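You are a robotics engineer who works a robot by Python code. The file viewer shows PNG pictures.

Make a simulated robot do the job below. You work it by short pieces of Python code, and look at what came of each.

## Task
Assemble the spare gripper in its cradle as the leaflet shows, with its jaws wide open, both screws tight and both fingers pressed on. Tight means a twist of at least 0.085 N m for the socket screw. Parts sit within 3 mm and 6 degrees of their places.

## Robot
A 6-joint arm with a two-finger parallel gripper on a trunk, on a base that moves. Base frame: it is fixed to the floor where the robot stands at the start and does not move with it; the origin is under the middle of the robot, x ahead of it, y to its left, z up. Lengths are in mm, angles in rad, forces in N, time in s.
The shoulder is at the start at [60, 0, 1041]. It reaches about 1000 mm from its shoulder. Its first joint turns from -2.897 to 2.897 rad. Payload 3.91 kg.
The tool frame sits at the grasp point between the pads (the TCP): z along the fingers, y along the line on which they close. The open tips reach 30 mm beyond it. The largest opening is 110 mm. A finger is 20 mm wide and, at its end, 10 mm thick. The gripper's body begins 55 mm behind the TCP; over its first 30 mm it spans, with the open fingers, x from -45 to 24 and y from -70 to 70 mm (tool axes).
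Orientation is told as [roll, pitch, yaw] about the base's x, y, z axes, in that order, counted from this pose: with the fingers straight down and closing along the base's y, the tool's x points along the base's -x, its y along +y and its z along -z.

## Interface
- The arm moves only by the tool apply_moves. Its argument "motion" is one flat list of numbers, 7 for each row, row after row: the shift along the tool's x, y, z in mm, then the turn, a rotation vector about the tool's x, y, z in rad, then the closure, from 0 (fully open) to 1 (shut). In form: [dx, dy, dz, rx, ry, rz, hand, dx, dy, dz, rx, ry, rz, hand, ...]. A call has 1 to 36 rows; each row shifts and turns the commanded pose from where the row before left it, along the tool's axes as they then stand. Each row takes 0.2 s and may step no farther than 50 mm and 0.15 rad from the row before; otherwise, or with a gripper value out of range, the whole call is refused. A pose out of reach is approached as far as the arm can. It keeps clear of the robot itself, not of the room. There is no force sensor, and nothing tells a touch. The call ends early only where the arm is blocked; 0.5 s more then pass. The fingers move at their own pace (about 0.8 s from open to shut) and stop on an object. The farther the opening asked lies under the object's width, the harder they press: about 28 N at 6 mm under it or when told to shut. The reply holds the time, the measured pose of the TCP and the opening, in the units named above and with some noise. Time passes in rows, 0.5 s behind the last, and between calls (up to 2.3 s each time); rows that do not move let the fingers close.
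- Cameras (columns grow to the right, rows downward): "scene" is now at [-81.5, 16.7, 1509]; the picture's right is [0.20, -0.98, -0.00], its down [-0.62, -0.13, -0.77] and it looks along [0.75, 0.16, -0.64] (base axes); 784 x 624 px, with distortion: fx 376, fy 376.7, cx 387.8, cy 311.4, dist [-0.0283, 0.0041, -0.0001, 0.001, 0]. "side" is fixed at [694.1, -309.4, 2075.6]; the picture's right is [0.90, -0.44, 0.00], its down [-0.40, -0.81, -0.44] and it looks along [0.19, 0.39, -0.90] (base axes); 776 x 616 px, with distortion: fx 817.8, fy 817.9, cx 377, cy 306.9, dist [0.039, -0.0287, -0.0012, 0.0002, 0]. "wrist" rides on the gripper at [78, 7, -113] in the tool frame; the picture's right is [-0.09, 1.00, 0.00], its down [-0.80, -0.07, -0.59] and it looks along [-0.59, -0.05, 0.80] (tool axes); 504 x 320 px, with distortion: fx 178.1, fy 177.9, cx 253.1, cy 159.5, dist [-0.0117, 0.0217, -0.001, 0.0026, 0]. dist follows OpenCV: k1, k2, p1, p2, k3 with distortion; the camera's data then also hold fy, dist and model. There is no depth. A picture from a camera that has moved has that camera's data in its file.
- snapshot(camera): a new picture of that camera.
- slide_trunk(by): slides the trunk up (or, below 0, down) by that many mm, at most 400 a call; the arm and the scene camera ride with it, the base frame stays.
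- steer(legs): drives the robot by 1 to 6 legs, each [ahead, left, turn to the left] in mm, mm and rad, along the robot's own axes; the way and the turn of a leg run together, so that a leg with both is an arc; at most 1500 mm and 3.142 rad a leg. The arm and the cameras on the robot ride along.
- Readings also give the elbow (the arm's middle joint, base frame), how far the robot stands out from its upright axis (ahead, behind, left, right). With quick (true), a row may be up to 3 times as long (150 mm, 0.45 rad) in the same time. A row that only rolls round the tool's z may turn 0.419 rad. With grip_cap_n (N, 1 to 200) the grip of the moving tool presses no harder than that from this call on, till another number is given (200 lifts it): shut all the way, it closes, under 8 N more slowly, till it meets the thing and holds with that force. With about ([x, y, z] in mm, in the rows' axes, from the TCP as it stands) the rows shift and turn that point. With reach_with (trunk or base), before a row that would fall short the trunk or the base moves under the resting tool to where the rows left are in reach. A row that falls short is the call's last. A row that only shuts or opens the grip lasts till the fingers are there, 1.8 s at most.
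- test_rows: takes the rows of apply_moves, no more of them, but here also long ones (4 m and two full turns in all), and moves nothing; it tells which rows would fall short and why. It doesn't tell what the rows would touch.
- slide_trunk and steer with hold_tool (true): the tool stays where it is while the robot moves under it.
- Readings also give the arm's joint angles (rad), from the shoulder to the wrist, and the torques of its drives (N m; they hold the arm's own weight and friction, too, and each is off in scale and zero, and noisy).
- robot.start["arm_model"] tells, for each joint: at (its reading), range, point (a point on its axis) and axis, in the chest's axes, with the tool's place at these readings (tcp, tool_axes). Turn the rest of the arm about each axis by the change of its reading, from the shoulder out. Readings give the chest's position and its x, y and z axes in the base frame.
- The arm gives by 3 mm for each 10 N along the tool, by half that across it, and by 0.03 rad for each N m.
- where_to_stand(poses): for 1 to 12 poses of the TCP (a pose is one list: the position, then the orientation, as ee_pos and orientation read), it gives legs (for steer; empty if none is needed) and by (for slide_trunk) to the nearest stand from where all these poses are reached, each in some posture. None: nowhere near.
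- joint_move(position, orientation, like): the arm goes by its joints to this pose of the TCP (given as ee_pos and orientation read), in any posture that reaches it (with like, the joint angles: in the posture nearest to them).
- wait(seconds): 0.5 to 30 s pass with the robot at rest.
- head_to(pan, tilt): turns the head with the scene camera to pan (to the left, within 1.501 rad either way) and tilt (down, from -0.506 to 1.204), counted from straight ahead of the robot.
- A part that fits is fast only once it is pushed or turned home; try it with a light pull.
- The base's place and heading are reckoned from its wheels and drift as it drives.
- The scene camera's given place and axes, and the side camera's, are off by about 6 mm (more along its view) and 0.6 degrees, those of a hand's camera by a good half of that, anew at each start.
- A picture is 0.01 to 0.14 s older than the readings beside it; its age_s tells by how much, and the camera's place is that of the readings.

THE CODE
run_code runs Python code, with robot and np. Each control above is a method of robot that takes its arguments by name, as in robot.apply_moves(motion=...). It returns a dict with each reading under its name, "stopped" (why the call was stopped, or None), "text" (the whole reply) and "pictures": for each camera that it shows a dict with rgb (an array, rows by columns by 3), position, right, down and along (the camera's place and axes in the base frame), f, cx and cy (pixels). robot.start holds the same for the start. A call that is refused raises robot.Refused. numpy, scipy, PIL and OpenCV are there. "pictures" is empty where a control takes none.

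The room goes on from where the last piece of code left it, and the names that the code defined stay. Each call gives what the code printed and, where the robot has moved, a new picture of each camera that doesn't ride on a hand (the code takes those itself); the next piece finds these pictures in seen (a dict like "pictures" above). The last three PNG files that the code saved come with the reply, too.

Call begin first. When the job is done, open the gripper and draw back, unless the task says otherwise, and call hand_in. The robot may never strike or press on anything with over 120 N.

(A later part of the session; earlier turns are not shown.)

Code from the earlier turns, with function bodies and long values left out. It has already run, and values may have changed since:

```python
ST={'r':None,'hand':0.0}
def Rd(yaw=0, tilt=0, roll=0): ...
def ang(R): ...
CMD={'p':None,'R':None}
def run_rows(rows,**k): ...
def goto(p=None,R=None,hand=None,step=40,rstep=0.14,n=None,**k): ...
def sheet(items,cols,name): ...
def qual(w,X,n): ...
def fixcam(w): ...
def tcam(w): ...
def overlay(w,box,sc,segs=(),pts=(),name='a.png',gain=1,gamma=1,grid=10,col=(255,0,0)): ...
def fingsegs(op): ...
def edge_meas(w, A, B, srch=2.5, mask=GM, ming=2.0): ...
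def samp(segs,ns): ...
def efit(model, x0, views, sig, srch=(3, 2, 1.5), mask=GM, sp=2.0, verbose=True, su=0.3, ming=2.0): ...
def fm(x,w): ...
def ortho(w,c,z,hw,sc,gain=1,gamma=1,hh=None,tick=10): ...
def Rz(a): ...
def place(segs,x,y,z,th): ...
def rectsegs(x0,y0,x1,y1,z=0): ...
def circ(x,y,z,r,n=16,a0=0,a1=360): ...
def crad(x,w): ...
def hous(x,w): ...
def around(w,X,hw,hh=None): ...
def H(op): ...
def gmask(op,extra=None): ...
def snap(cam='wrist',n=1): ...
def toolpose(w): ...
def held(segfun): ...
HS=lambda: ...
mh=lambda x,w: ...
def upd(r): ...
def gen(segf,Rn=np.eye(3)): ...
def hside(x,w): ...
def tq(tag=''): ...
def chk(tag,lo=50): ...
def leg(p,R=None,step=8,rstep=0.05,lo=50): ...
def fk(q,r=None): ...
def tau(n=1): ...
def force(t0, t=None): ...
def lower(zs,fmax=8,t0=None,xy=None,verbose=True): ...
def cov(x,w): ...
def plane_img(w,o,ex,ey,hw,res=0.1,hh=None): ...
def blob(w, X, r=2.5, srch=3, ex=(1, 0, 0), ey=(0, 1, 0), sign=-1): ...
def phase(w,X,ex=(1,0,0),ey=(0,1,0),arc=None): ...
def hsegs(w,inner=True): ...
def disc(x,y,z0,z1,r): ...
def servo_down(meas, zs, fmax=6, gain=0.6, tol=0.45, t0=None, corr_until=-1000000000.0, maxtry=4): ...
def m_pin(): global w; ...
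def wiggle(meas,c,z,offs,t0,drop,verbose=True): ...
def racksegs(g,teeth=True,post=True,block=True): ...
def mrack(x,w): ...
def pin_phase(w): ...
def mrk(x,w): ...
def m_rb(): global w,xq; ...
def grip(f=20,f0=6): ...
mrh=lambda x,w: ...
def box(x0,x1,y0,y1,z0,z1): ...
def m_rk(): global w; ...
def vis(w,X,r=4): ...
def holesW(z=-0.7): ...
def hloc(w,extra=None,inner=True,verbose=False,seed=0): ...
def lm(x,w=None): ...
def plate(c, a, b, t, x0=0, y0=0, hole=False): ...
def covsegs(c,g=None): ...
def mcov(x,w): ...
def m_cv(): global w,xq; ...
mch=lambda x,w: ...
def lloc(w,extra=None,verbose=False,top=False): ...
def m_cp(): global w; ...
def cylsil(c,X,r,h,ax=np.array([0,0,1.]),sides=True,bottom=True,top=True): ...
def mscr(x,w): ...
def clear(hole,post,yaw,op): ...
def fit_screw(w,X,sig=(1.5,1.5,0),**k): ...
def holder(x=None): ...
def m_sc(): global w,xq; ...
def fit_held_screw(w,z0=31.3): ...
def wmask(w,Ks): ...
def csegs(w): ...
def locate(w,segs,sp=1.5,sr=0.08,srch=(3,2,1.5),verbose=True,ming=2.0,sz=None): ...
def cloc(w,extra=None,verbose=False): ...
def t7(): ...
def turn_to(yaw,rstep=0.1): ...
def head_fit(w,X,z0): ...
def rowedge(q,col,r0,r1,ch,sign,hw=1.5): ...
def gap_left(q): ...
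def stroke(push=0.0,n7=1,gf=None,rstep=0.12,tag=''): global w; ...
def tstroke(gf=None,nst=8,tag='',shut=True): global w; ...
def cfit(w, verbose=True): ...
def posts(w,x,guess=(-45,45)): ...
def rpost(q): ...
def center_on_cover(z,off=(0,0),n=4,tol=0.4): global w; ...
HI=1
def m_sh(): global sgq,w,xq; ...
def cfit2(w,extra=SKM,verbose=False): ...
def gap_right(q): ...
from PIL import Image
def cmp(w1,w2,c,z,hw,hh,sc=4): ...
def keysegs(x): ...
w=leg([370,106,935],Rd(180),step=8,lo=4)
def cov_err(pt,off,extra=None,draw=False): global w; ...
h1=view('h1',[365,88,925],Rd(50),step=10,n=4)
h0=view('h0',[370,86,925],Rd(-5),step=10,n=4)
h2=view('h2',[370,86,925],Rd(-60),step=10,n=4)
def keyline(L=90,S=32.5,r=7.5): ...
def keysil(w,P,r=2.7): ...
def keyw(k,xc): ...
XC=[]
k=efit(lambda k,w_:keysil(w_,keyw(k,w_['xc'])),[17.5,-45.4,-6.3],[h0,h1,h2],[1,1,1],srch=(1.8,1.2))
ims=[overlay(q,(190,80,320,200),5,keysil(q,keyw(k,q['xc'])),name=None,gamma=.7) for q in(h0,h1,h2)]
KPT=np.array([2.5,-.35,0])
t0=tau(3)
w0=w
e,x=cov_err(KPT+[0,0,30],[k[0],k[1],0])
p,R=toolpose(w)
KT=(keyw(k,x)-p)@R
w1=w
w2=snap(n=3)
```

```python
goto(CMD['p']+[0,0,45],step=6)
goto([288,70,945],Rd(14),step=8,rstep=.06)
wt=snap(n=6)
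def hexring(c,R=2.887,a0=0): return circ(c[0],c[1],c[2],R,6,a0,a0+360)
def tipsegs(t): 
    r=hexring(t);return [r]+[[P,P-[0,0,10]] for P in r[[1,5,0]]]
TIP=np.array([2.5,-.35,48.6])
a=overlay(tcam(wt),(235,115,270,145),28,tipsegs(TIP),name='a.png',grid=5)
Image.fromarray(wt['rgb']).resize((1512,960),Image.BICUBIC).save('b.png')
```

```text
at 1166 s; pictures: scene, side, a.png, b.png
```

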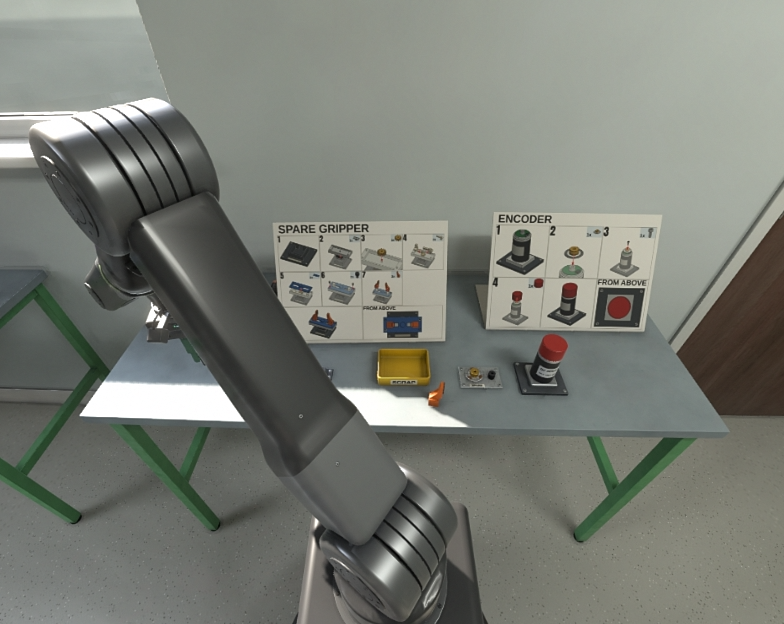

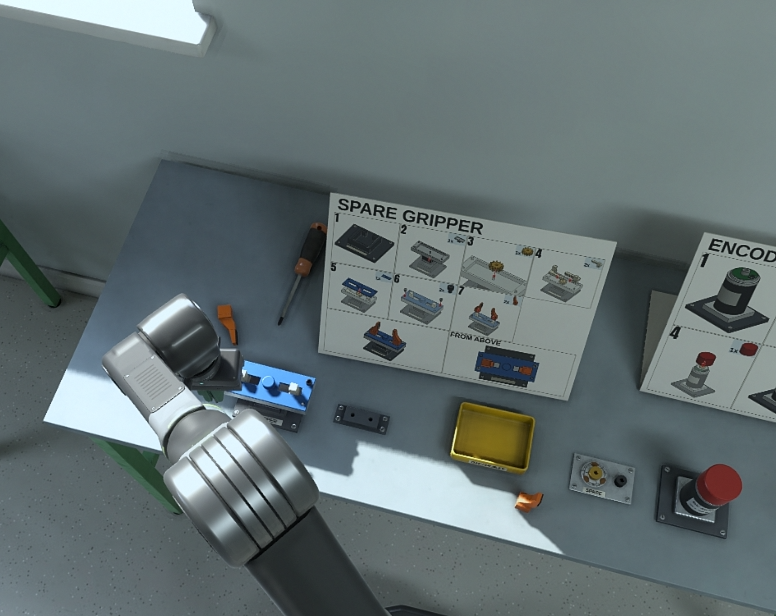

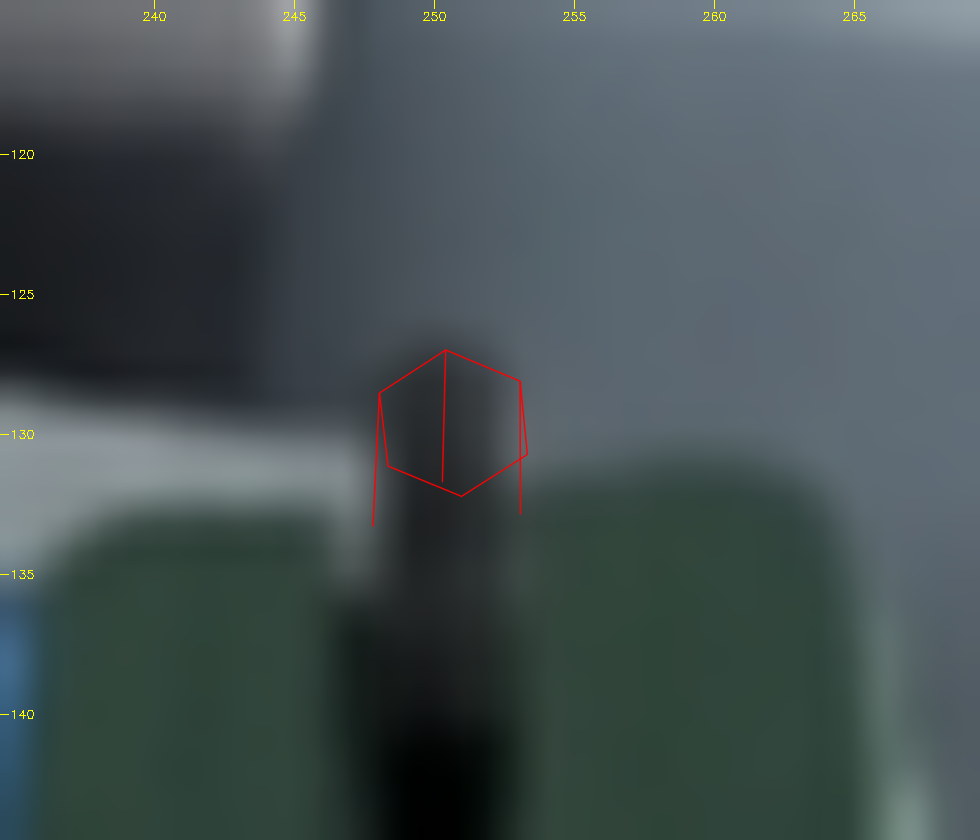

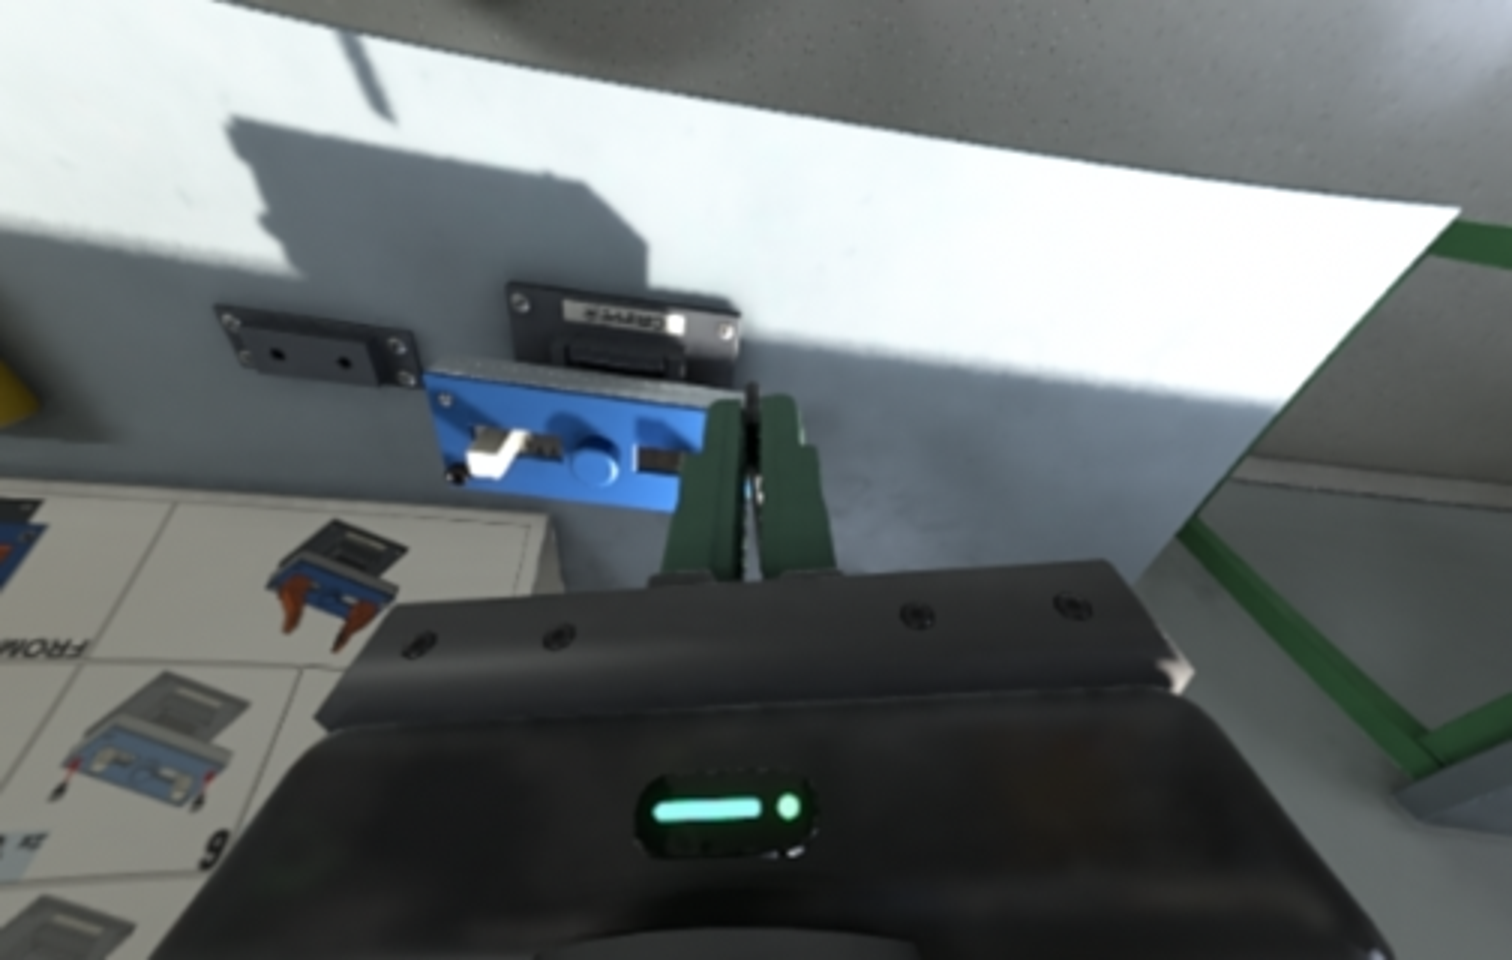

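```python
TIP=np.array([2.8,-.4,48.8]);KM2=[box(-1,6.5,-3.5,3,25,50)]
HL=[np.array([-61,-18,6.]),np.array([61,18,6.])]
def headsegs(w,X): return cylsil(w['position'],X-[0,0,.4],4.85,5.6,top=True,bottom=True,sides=True)
def tip_to(off,zs,gain=.8):
    for z in zs:
        e,x=cov_err(TIP,off,KM2);print('e',e.round(2),x.round(2))
        goto([CMD['p'][0]-gain*e[0],CMD['p'][1]-gain*e[1],z],step=4)
    e,x=cov_err(TIP,off,KM2);print('e',e.round(2),x.round(2));return e,x
goto([286,122,945],step=8)
e,x=tip_to(HL[0]+[-2.5,10,0],[932,924,922])
w=snap(n=5);x,sg=cfit2(w,KM2);X=x[:3]+Rz(x[3])@HL[0]
a=overlay(w,(230,100,275,145),20,list(sg)+[circ(*X,4.6,24),circ(*X,3.0,24),circ(X[0],X[1],X[2]-6,4.95,24)],name='a.png',grid=5,gamma=.6)
b=overlay(w,(60,60,330,200),6,sg,name='b.png')
```

```text
e [ 1.86  4.73 26.85] [348.98 127.61 863.86   0.78]
e [ 0.21  1.41 12.78] [347.94 126.9  864.09   0.76]
e [-0.34 -0.36  4.78] [348.41 126.31 864.14   0.88]
e [-0.19  0.53  2.62] [348.64 127.   863.65   0.94]
at 1171 s; pictures: scene, side, a.png, b.png
```

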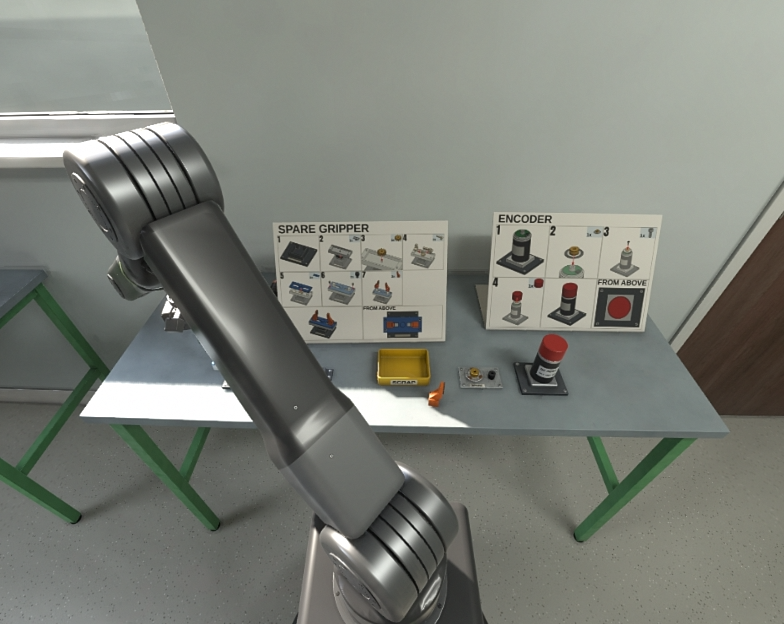

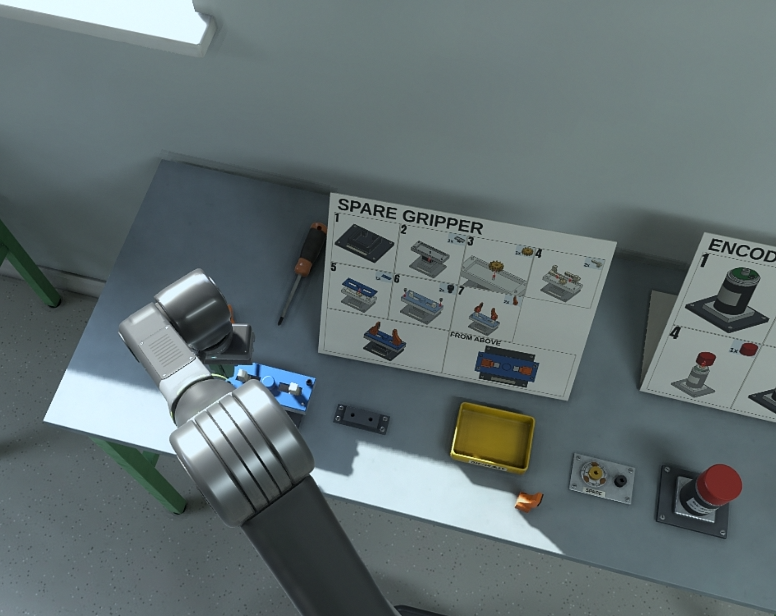

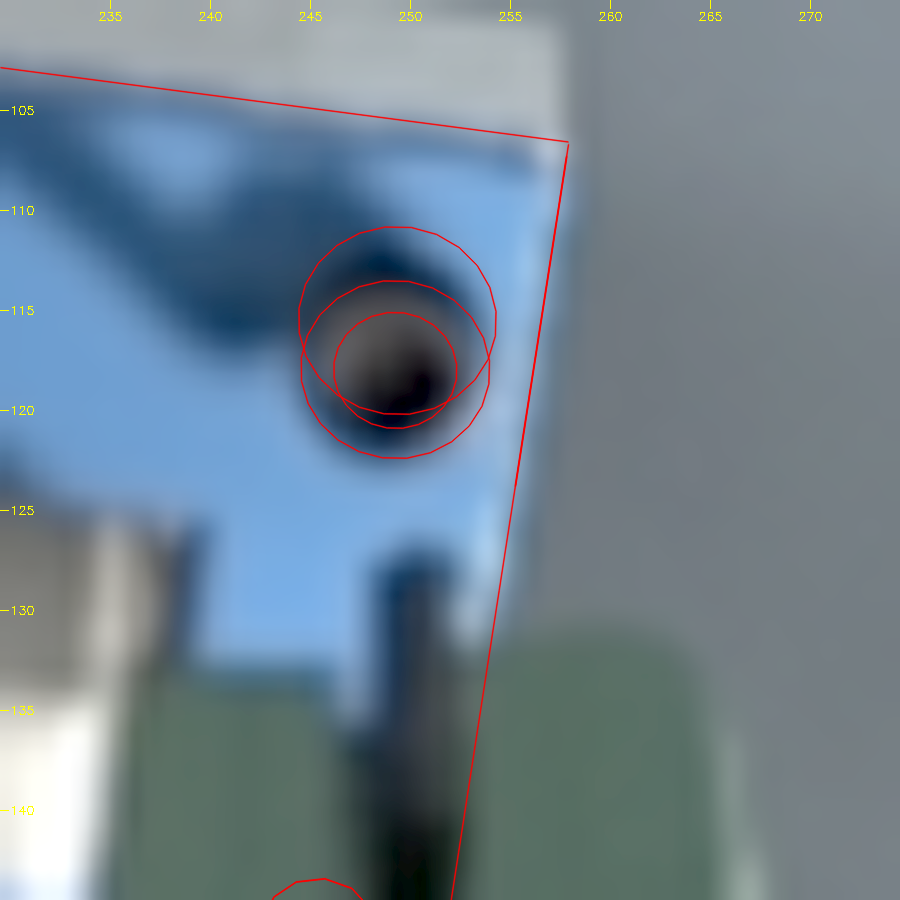

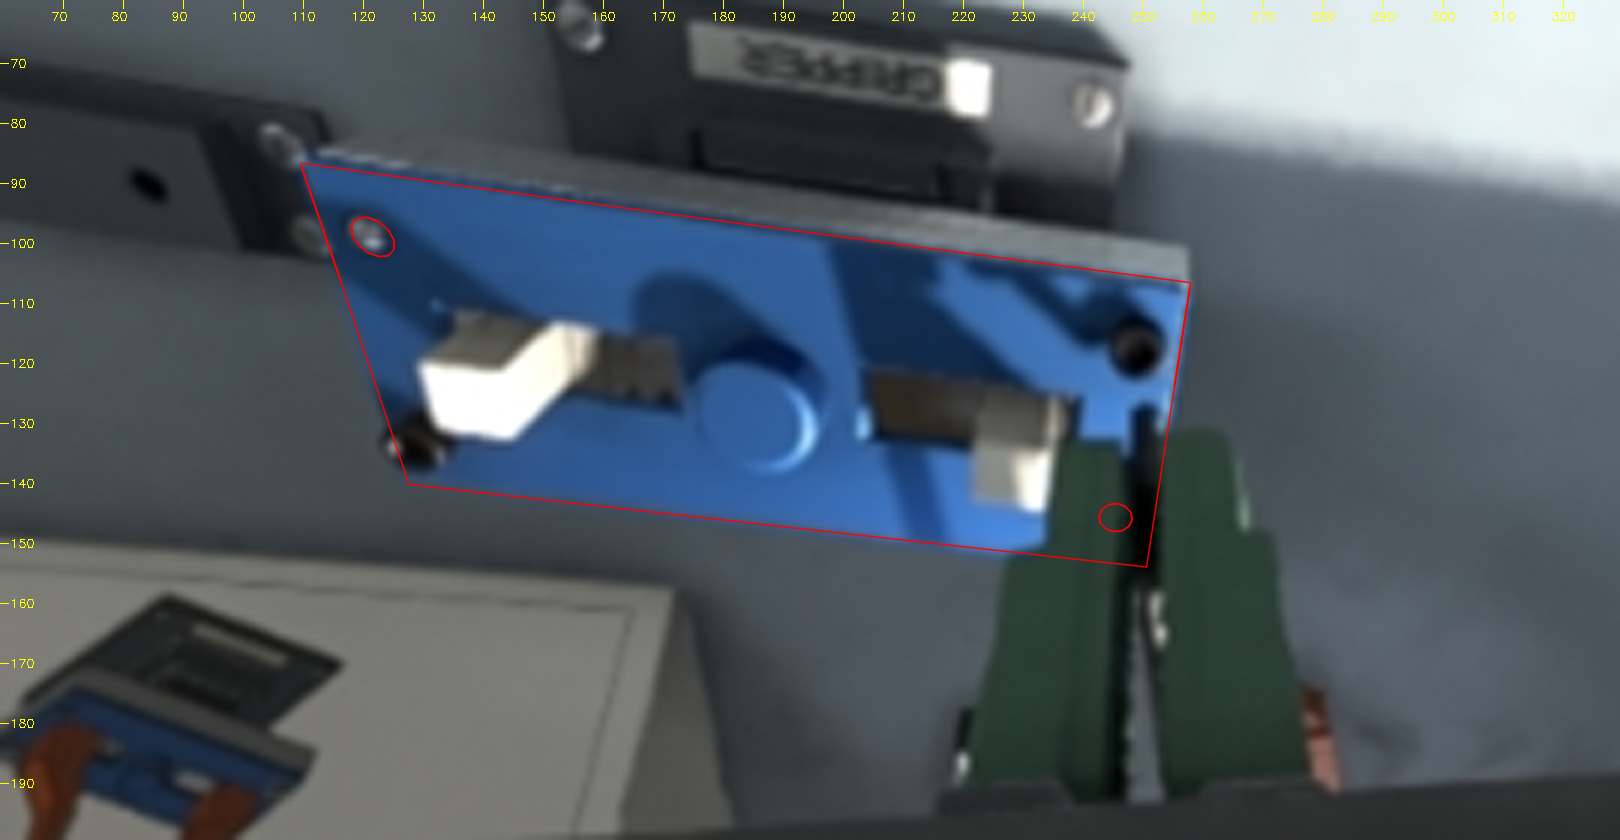

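```python
goto(CMD['p']+[2.5,-10.3,0],step=3)
def meas(): return cov_err(TIP,HL[HI],KM2)[0]
HI=0
t0=tau(4);B7=[]
for i in range(6): upd(robot.wait(seconds=.5));B7.append(t7())
print('t7 free',np.mean(B7).round(3))
ok=servo_down(meas,[921.5,920.5,919.5,918.5,917.5,916.5,915.5,914.5],fmax=4,tol=.3,t0=t0,corr_until=0.2,maxtry=5)
print(ok)
a=overlay(w,(230,105,275,150),20,[],name='a.png',grid=5,gamma=.6)
```

```text
t7 free -0.147
cmd [286.4 107.5 921.5] e [-0.   -1.32  3.04] F [-0.  -0.1 -0.3] op 4.4 k 5
cmd [287.1 108.  920.5] e [0.82 1.21 1.4 ] F [-0.4  0.4 -0.8] op 4.4 k 5
cmd [287.5 109.5 919.5] e [ 0.97  2.02 -1.24] F [ 0.  -0.3  0.1] op 4.4 k 2
cmd [287.5 109.5 918.5] e [ 0.95  1.93 -1.11] F [ 0.1  0.1 -0.6] op 4.4 k 0
cmd [287.5 109.5 917.5] e [ 0.91  1.93 -1.04] F [-0.1 -0.  -0.4] op 4.4 k 0
cmd [287.5 109.5 916.5] e [ 0.32  1.73 -1.24] F [-1.4 -1.4  2. ] op 4.4 k 0
cmd [287.5 109.5 915.5] e [ 0.06  1.91 -3.36] F [-1.4 -0.7  0.9] op 4.4 k 0
cmd [287.5 109.5 914.5] e [ 0.22  1.87 -3.79] F [-2.8 -2.3  2. ] op 4.4 k 0
True
at 1186 s; pictures: scene, side, a.png
```

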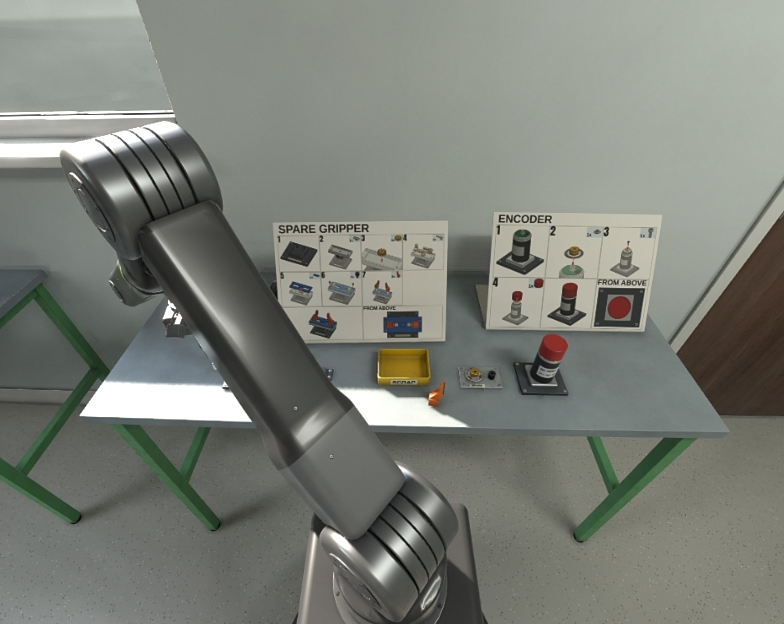

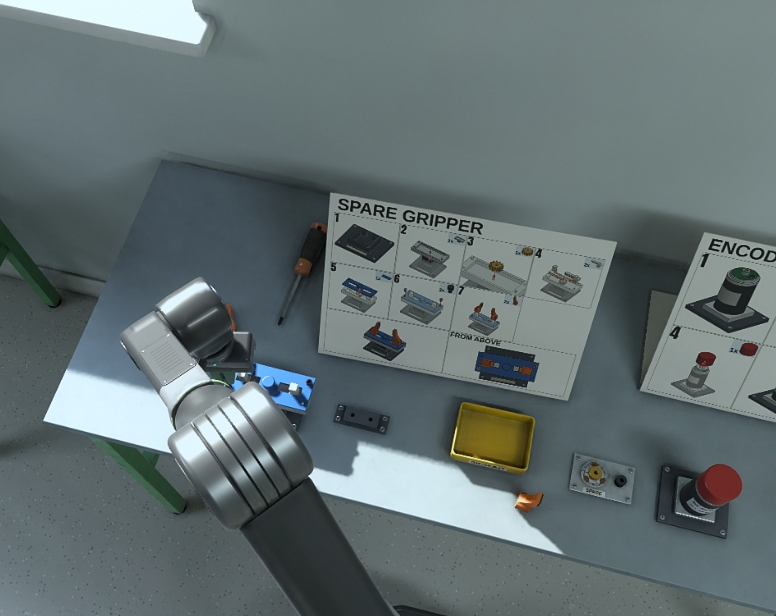

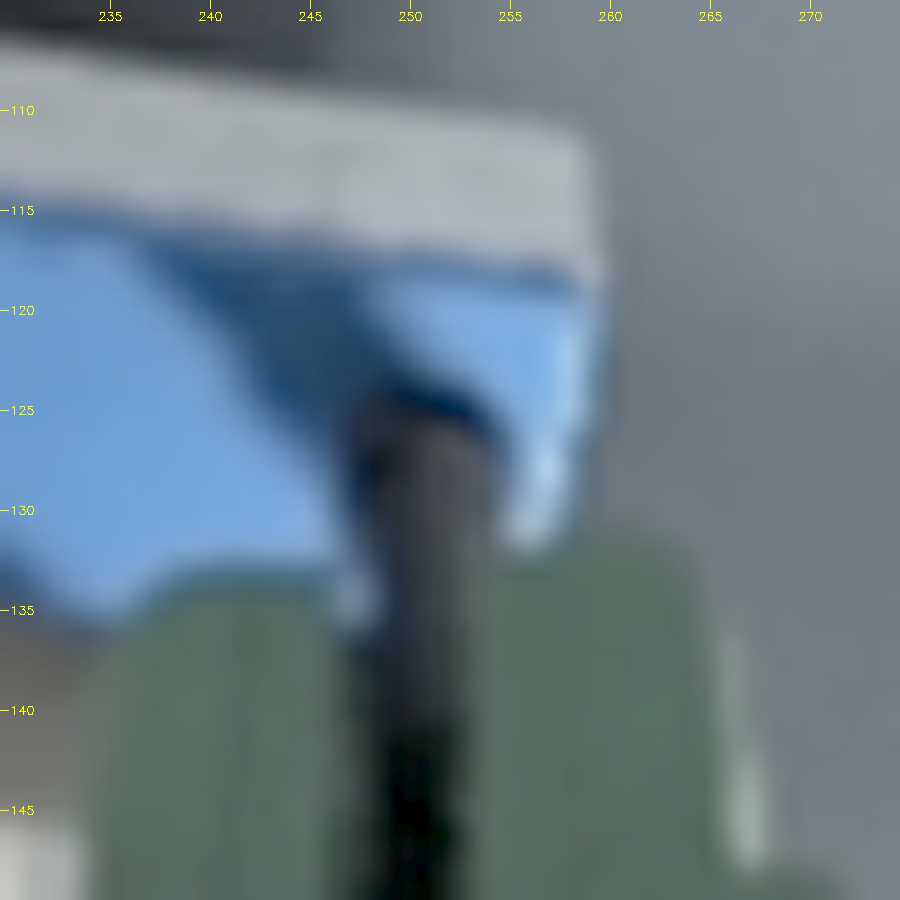

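```python
goto(CMD['p']+[-.5,-.6,-.6],step=3);e=meas();print(e.round(2),force(t0,tau(2)).round(1))
def t7m(n=6):
    T=[t7()];F=[force(t0)]
    for i in range(n-1): upd(robot.wait(seconds=.5));T.append(t7());F.append(force(t0))
    return np.mean(T),np.mean(F,0)
def twist(deg):
    n=int(np.ceil(abs(deg)/1.5));run_rows([[0,0,0,0,0,np.radians(deg)/n,ST['hand']]]*n,about=[float(v) for v in TIP])
B0=-0.15
def tighten(steps,lim,n=5):
    for d in steps:
        twist(d);T,F=t7m(n);e=meas();x=cfit2(w,KM2)[0]
        print('yaw',ang(CMD['R'])[0].round(1),'q7',ST['r']['joint angles'][6],'T',round(T-B0,3),'F',F.round(1),'e',e.round(1),'th',round(x[3],2),'op',ST['r']['opening'])
        if T-B0>lim: return True
    return False
print(t7m())
tighten([2]*8,0.11)
```

```text
[ 0.22  1.81 -4.45] [-0.9  0.3  3. ]
(np.float64(-0.1416666666666667), array([-0.641,  0.61 ,  2.96 ]))
yaw 12.0 q7 0.712 T 0.018 F [-0.2  0.6  3.2] e [-0.   1.9 -4.6] th 1.04 op 4.4
yaw 10.0 q7 0.747 T 0.014 F [-0.4  0.9  3.1] e [ 0.   2.  -4.7] th 1.13 op 4.4
yaw 8.0 q7 0.782 T 0.014 F [-0.3  1.7  3. ] e [-0.2  0.4 -4.3] th 1.26 op 4.4
yaw 6.0 q7 0.819 T 0.066 F [-0.2  2.7  3. ] e [ 0.1  1.4 -4.8] th 1.01 op 4.4
yaw 4.0 q7 0.852 T 0.102 F [-0.1  1.5  2.6] e [ 0.2  1.5 -4.6] th 0.94 op 4.4
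yaw 2.0 q7 0.88 T 0.092 F [-0.7  1.7  0.1] e [ 0.3  1.8 -4.4] th 0.86 op 4.4
yaw 0.0 q7 0.92 T 0.06 F [-0.3  1.   0.2] e [ 0.6  1.7 -5. ] th 0.17 op 4.4
yaw -2.0 q7 0.946 T 0.07 F [-1.1  0.4  2.8] e [ 1.1  1.7 -5.2] th -0.19 op 4.4
at 1211 s; pictures: scene, side
```

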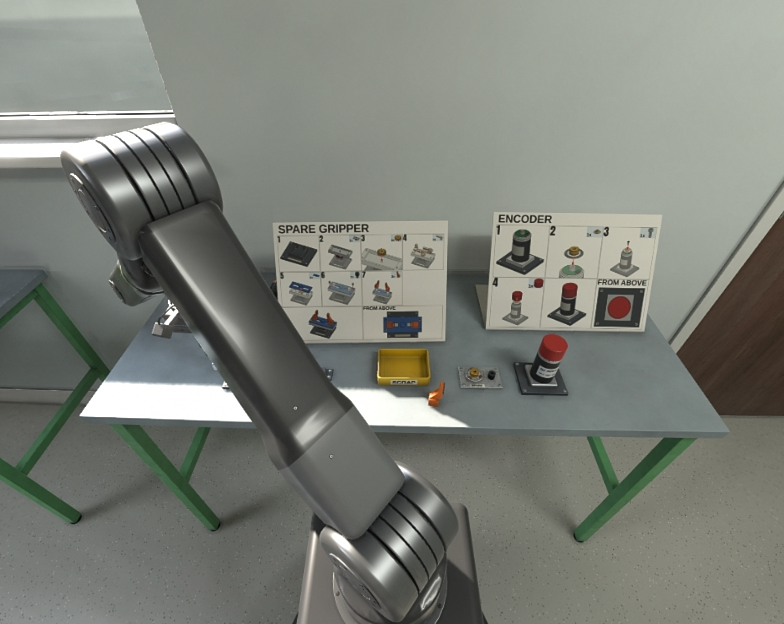

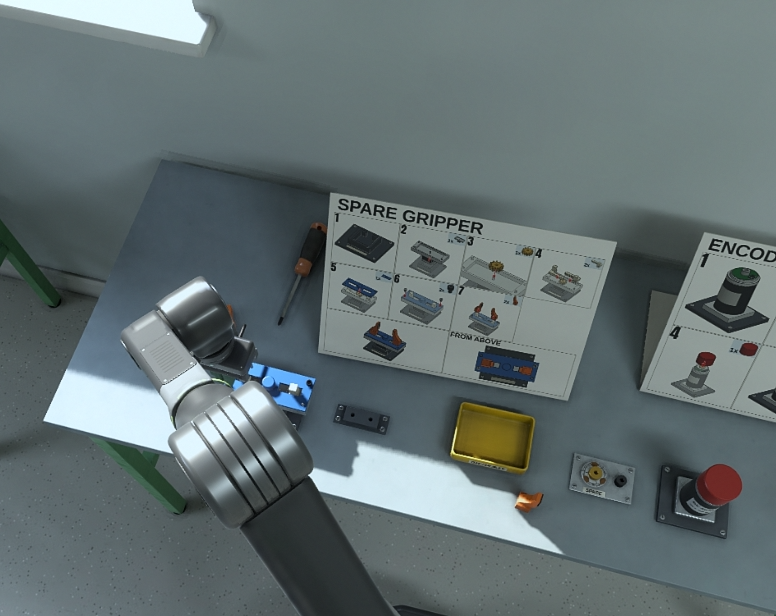

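```python
tighten([3]*8,0.125,n=7)
```

```text
yaw -5.0 q7 1.005 T 0.081 F [0.2 1.6 0.3] e [ 1.3  2.  -5.6] th -0.42 op 4.4
yaw -8.0 q7 1.056 T 0.087 F [-0.3  2.7  3. ] e [ 1.9  2.1 -6.3] th -0.01 op 4.4
yaw -11.0 q7 1.112 T 0.083 F [-0.2  1.4  3.2] e [-0.6  1.1 -3.6] th 0.33 op 4.4
yaw -14.0 q7 1.162 T 0.101 F [0.5 1.4 3.7] e [-0.5  1.2 -4.3] th 0.22 op 4.4
yaw -17.0 q7 1.211 T 0.096 F [0.1 1.1 3.4] e [-0.7  1.1 -3.5] th 0.07 op 4.4
yaw -20.0 q7 1.265 T 0.119 F [-0.1  1.2  3.4] e [-0.7  1.  -3.4] th 0.13 op 4.4
yaw -23.0 q7 1.316 T 0.113 F [-0.2  2.2  3.2] e [-0.4  1.4 -4.6] th 0.49 op 4.4
yaw -26.0 q7 1.368 T 0.113 F [-0.5  1.2  5.5] e [-0.4  1.1 -4.3] th 0.28 op 4.4
at 1241 s; pictures: scene, side
```

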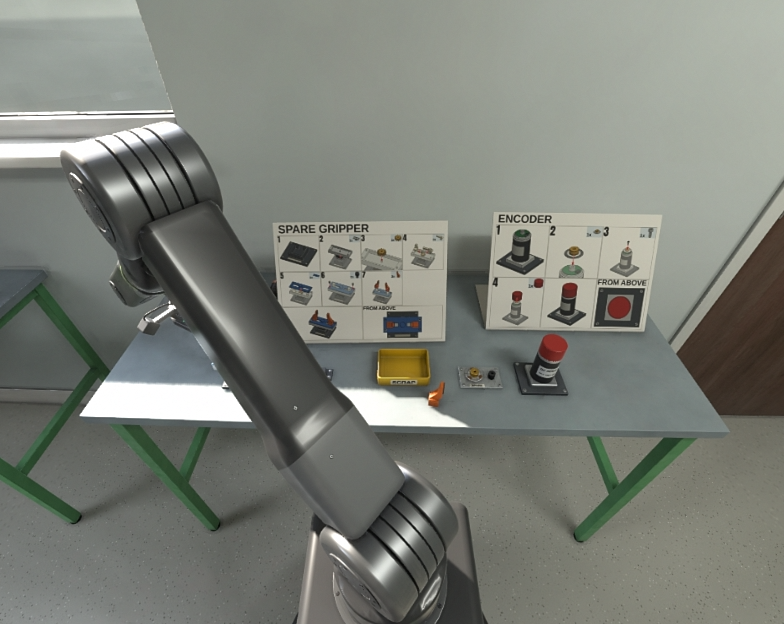

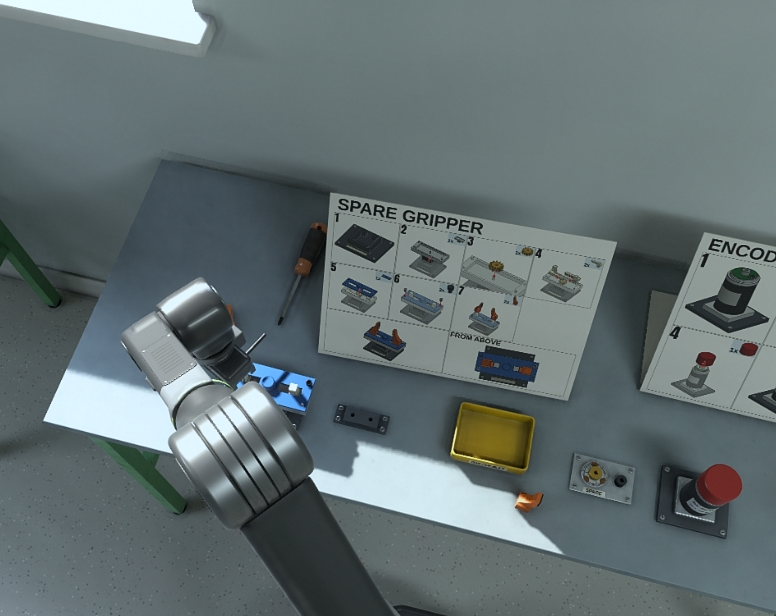

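```python
tighten([4]*4,0.135,n=8)
print(t7m(12)[0]-B0)
Image.fromarray(w['rgb']).resize((1512,960),Image.BICUBIC).save('a.png')
```

```text
yaw -30.0 q7 1.433 T 0.134 F [-0.1  0.8  5.7] e [-0.6  1.  -3.9] th 0.13 op 4.5
yaw -34.0 q7 1.504 T 0.131 F [-0.1  1.4  3.4] e [-0.2  0.9 -4.1] th -0.04 op 4.5
yaw -38.0 q7 1.578 T 0.156 F [2.5 1.9 1. ] e [ 0.3  0.8 -4.8] th -0.61 op 4.5
0.12499999999999999
at 1260 s; pictures: scene, side, a.png
```

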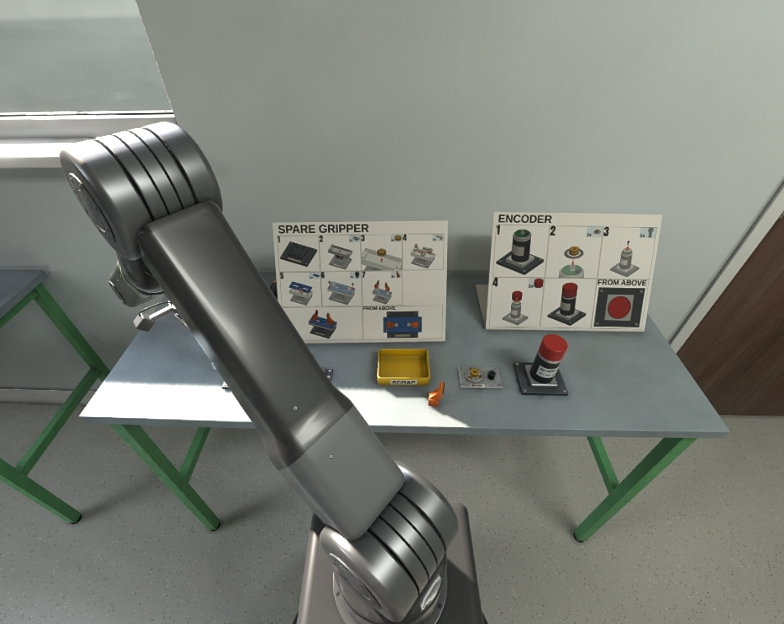

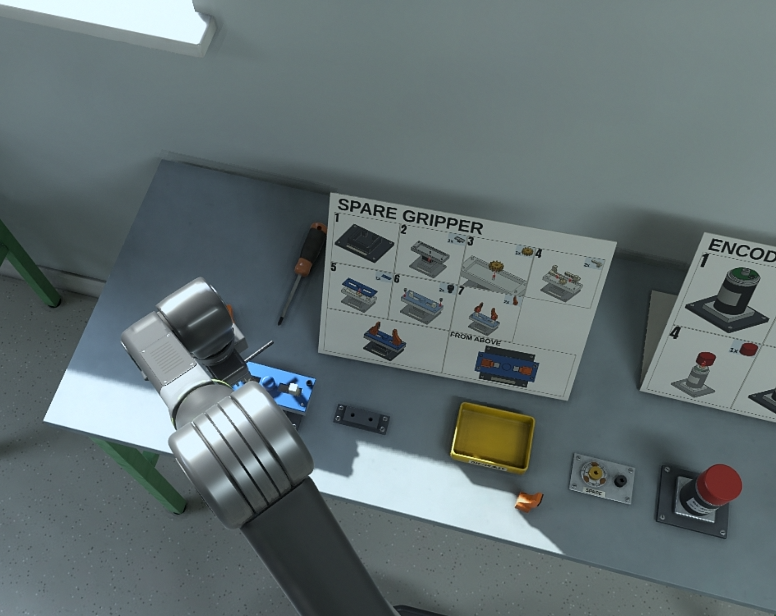

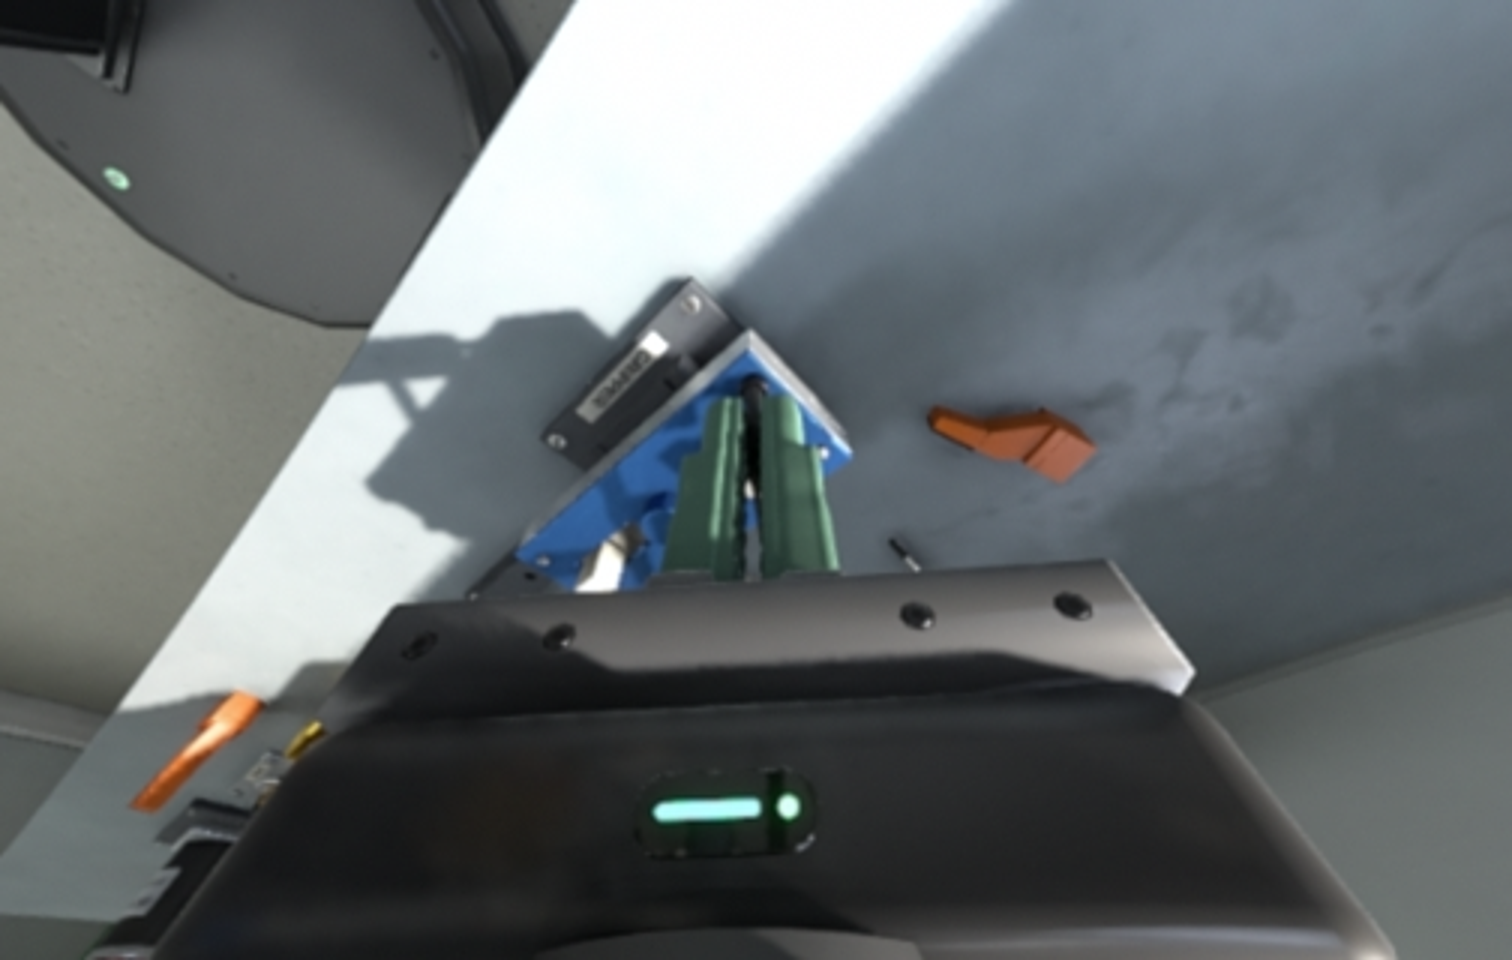

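```python
twist(-5);print(t7m(6))
for k_ in range(6):
    goto(CMD['p']+[0,0,1.5],step=3);print(force(t0).round(1),meas().round(1))
goto(CMD['p']+[0,0,20],step=5)
print('free',t7m(10))
wt=snap(n=5);a=overlay(tcam(wt),(235,115,270,145),28,tipsegs(TIP),name='a.png',grid=5)
```

```text
(np.float64(-0.14), array([1.283, 0.686, 1.085]))
[ 0.1 -0.8 -2.7] [-1.   0.8 -3.8]
[ 2.2  0.4 -2.2] [-0.6  0.7 -1.9]
[-0.  -0.6  1.3] [-1.6  0.7 -0.1]
[ 0.   0.1 -0.4] [-1.3 -0.8  1.1]
[-0.1 -0.2  0.2] [-0.5  1.4  2.5]
[-0.3 -0.   0. ] [-1.5  0.5  4.7]
free (np.float64(-0.13800000000000004), array([ 0.195, -0.405,  0.315]))
at 1272 s; pictures: scene, side, a.png
```

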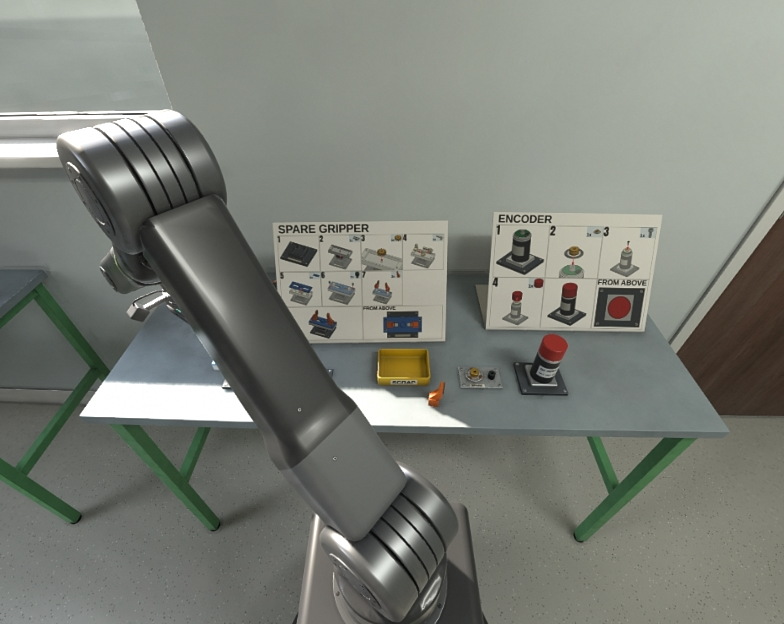

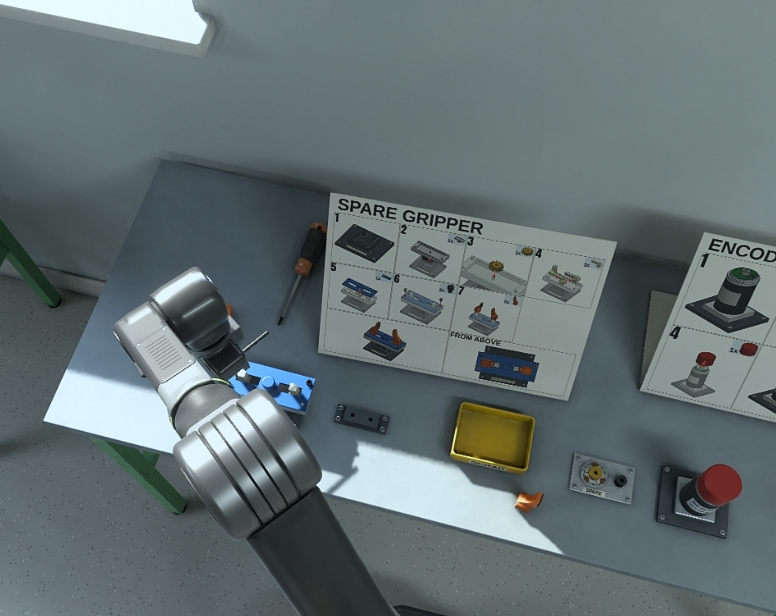

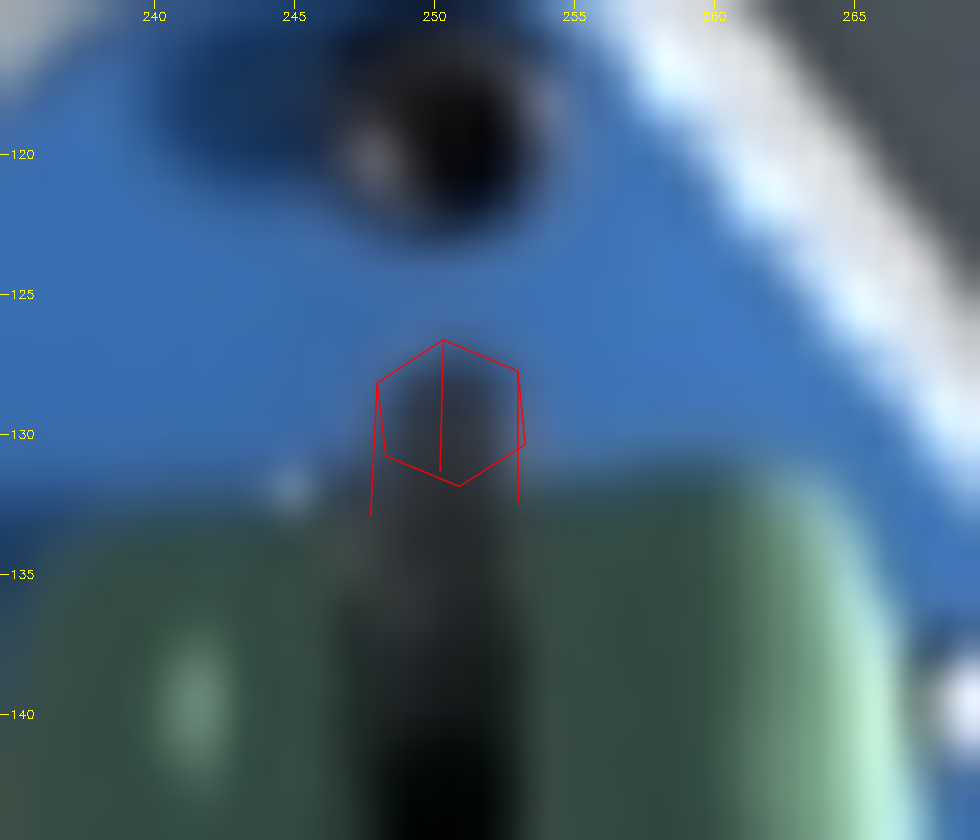

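```python
goto([408,158,943],Rd(15),step=10,rstep=.08)
HI=1;TIP=np.array([2.5,-.35,48.8])
e,x=tip_to(HL[1]+[-2.5,10,0],[932,924,922])
w=snap(n=5);x,sg=cfit2(w,KM2);X=x[:3]+Rz(x[3])@HL[1]
a=overlay(w,(230,100,275,145),20,list(sg)+[circ(*X,4.6,24),circ(*X,3.0,24),circ(X[0],X[1],X[2]-6,4.95,24)],name='a.png',grid=5,gamma=.6)
b=overlay(w,(200,40,470,180),6,sg,name='b.png')
```

```text
e [ 1.24  2.99 24.54] [348.68 127.81 863.7   -0.17]
e [ 0.43  1.15 12.69] [348.2  127.05 862.71  -0.16]
e [0.42 0.12 4.91] [348.38 127.98 863.17  -0.24]
e [ 0.35 -0.1   3.57] [349.33 128.32 862.75  -0.15]
at 1278 s; pictures: scene, side, a.png, b.png
```

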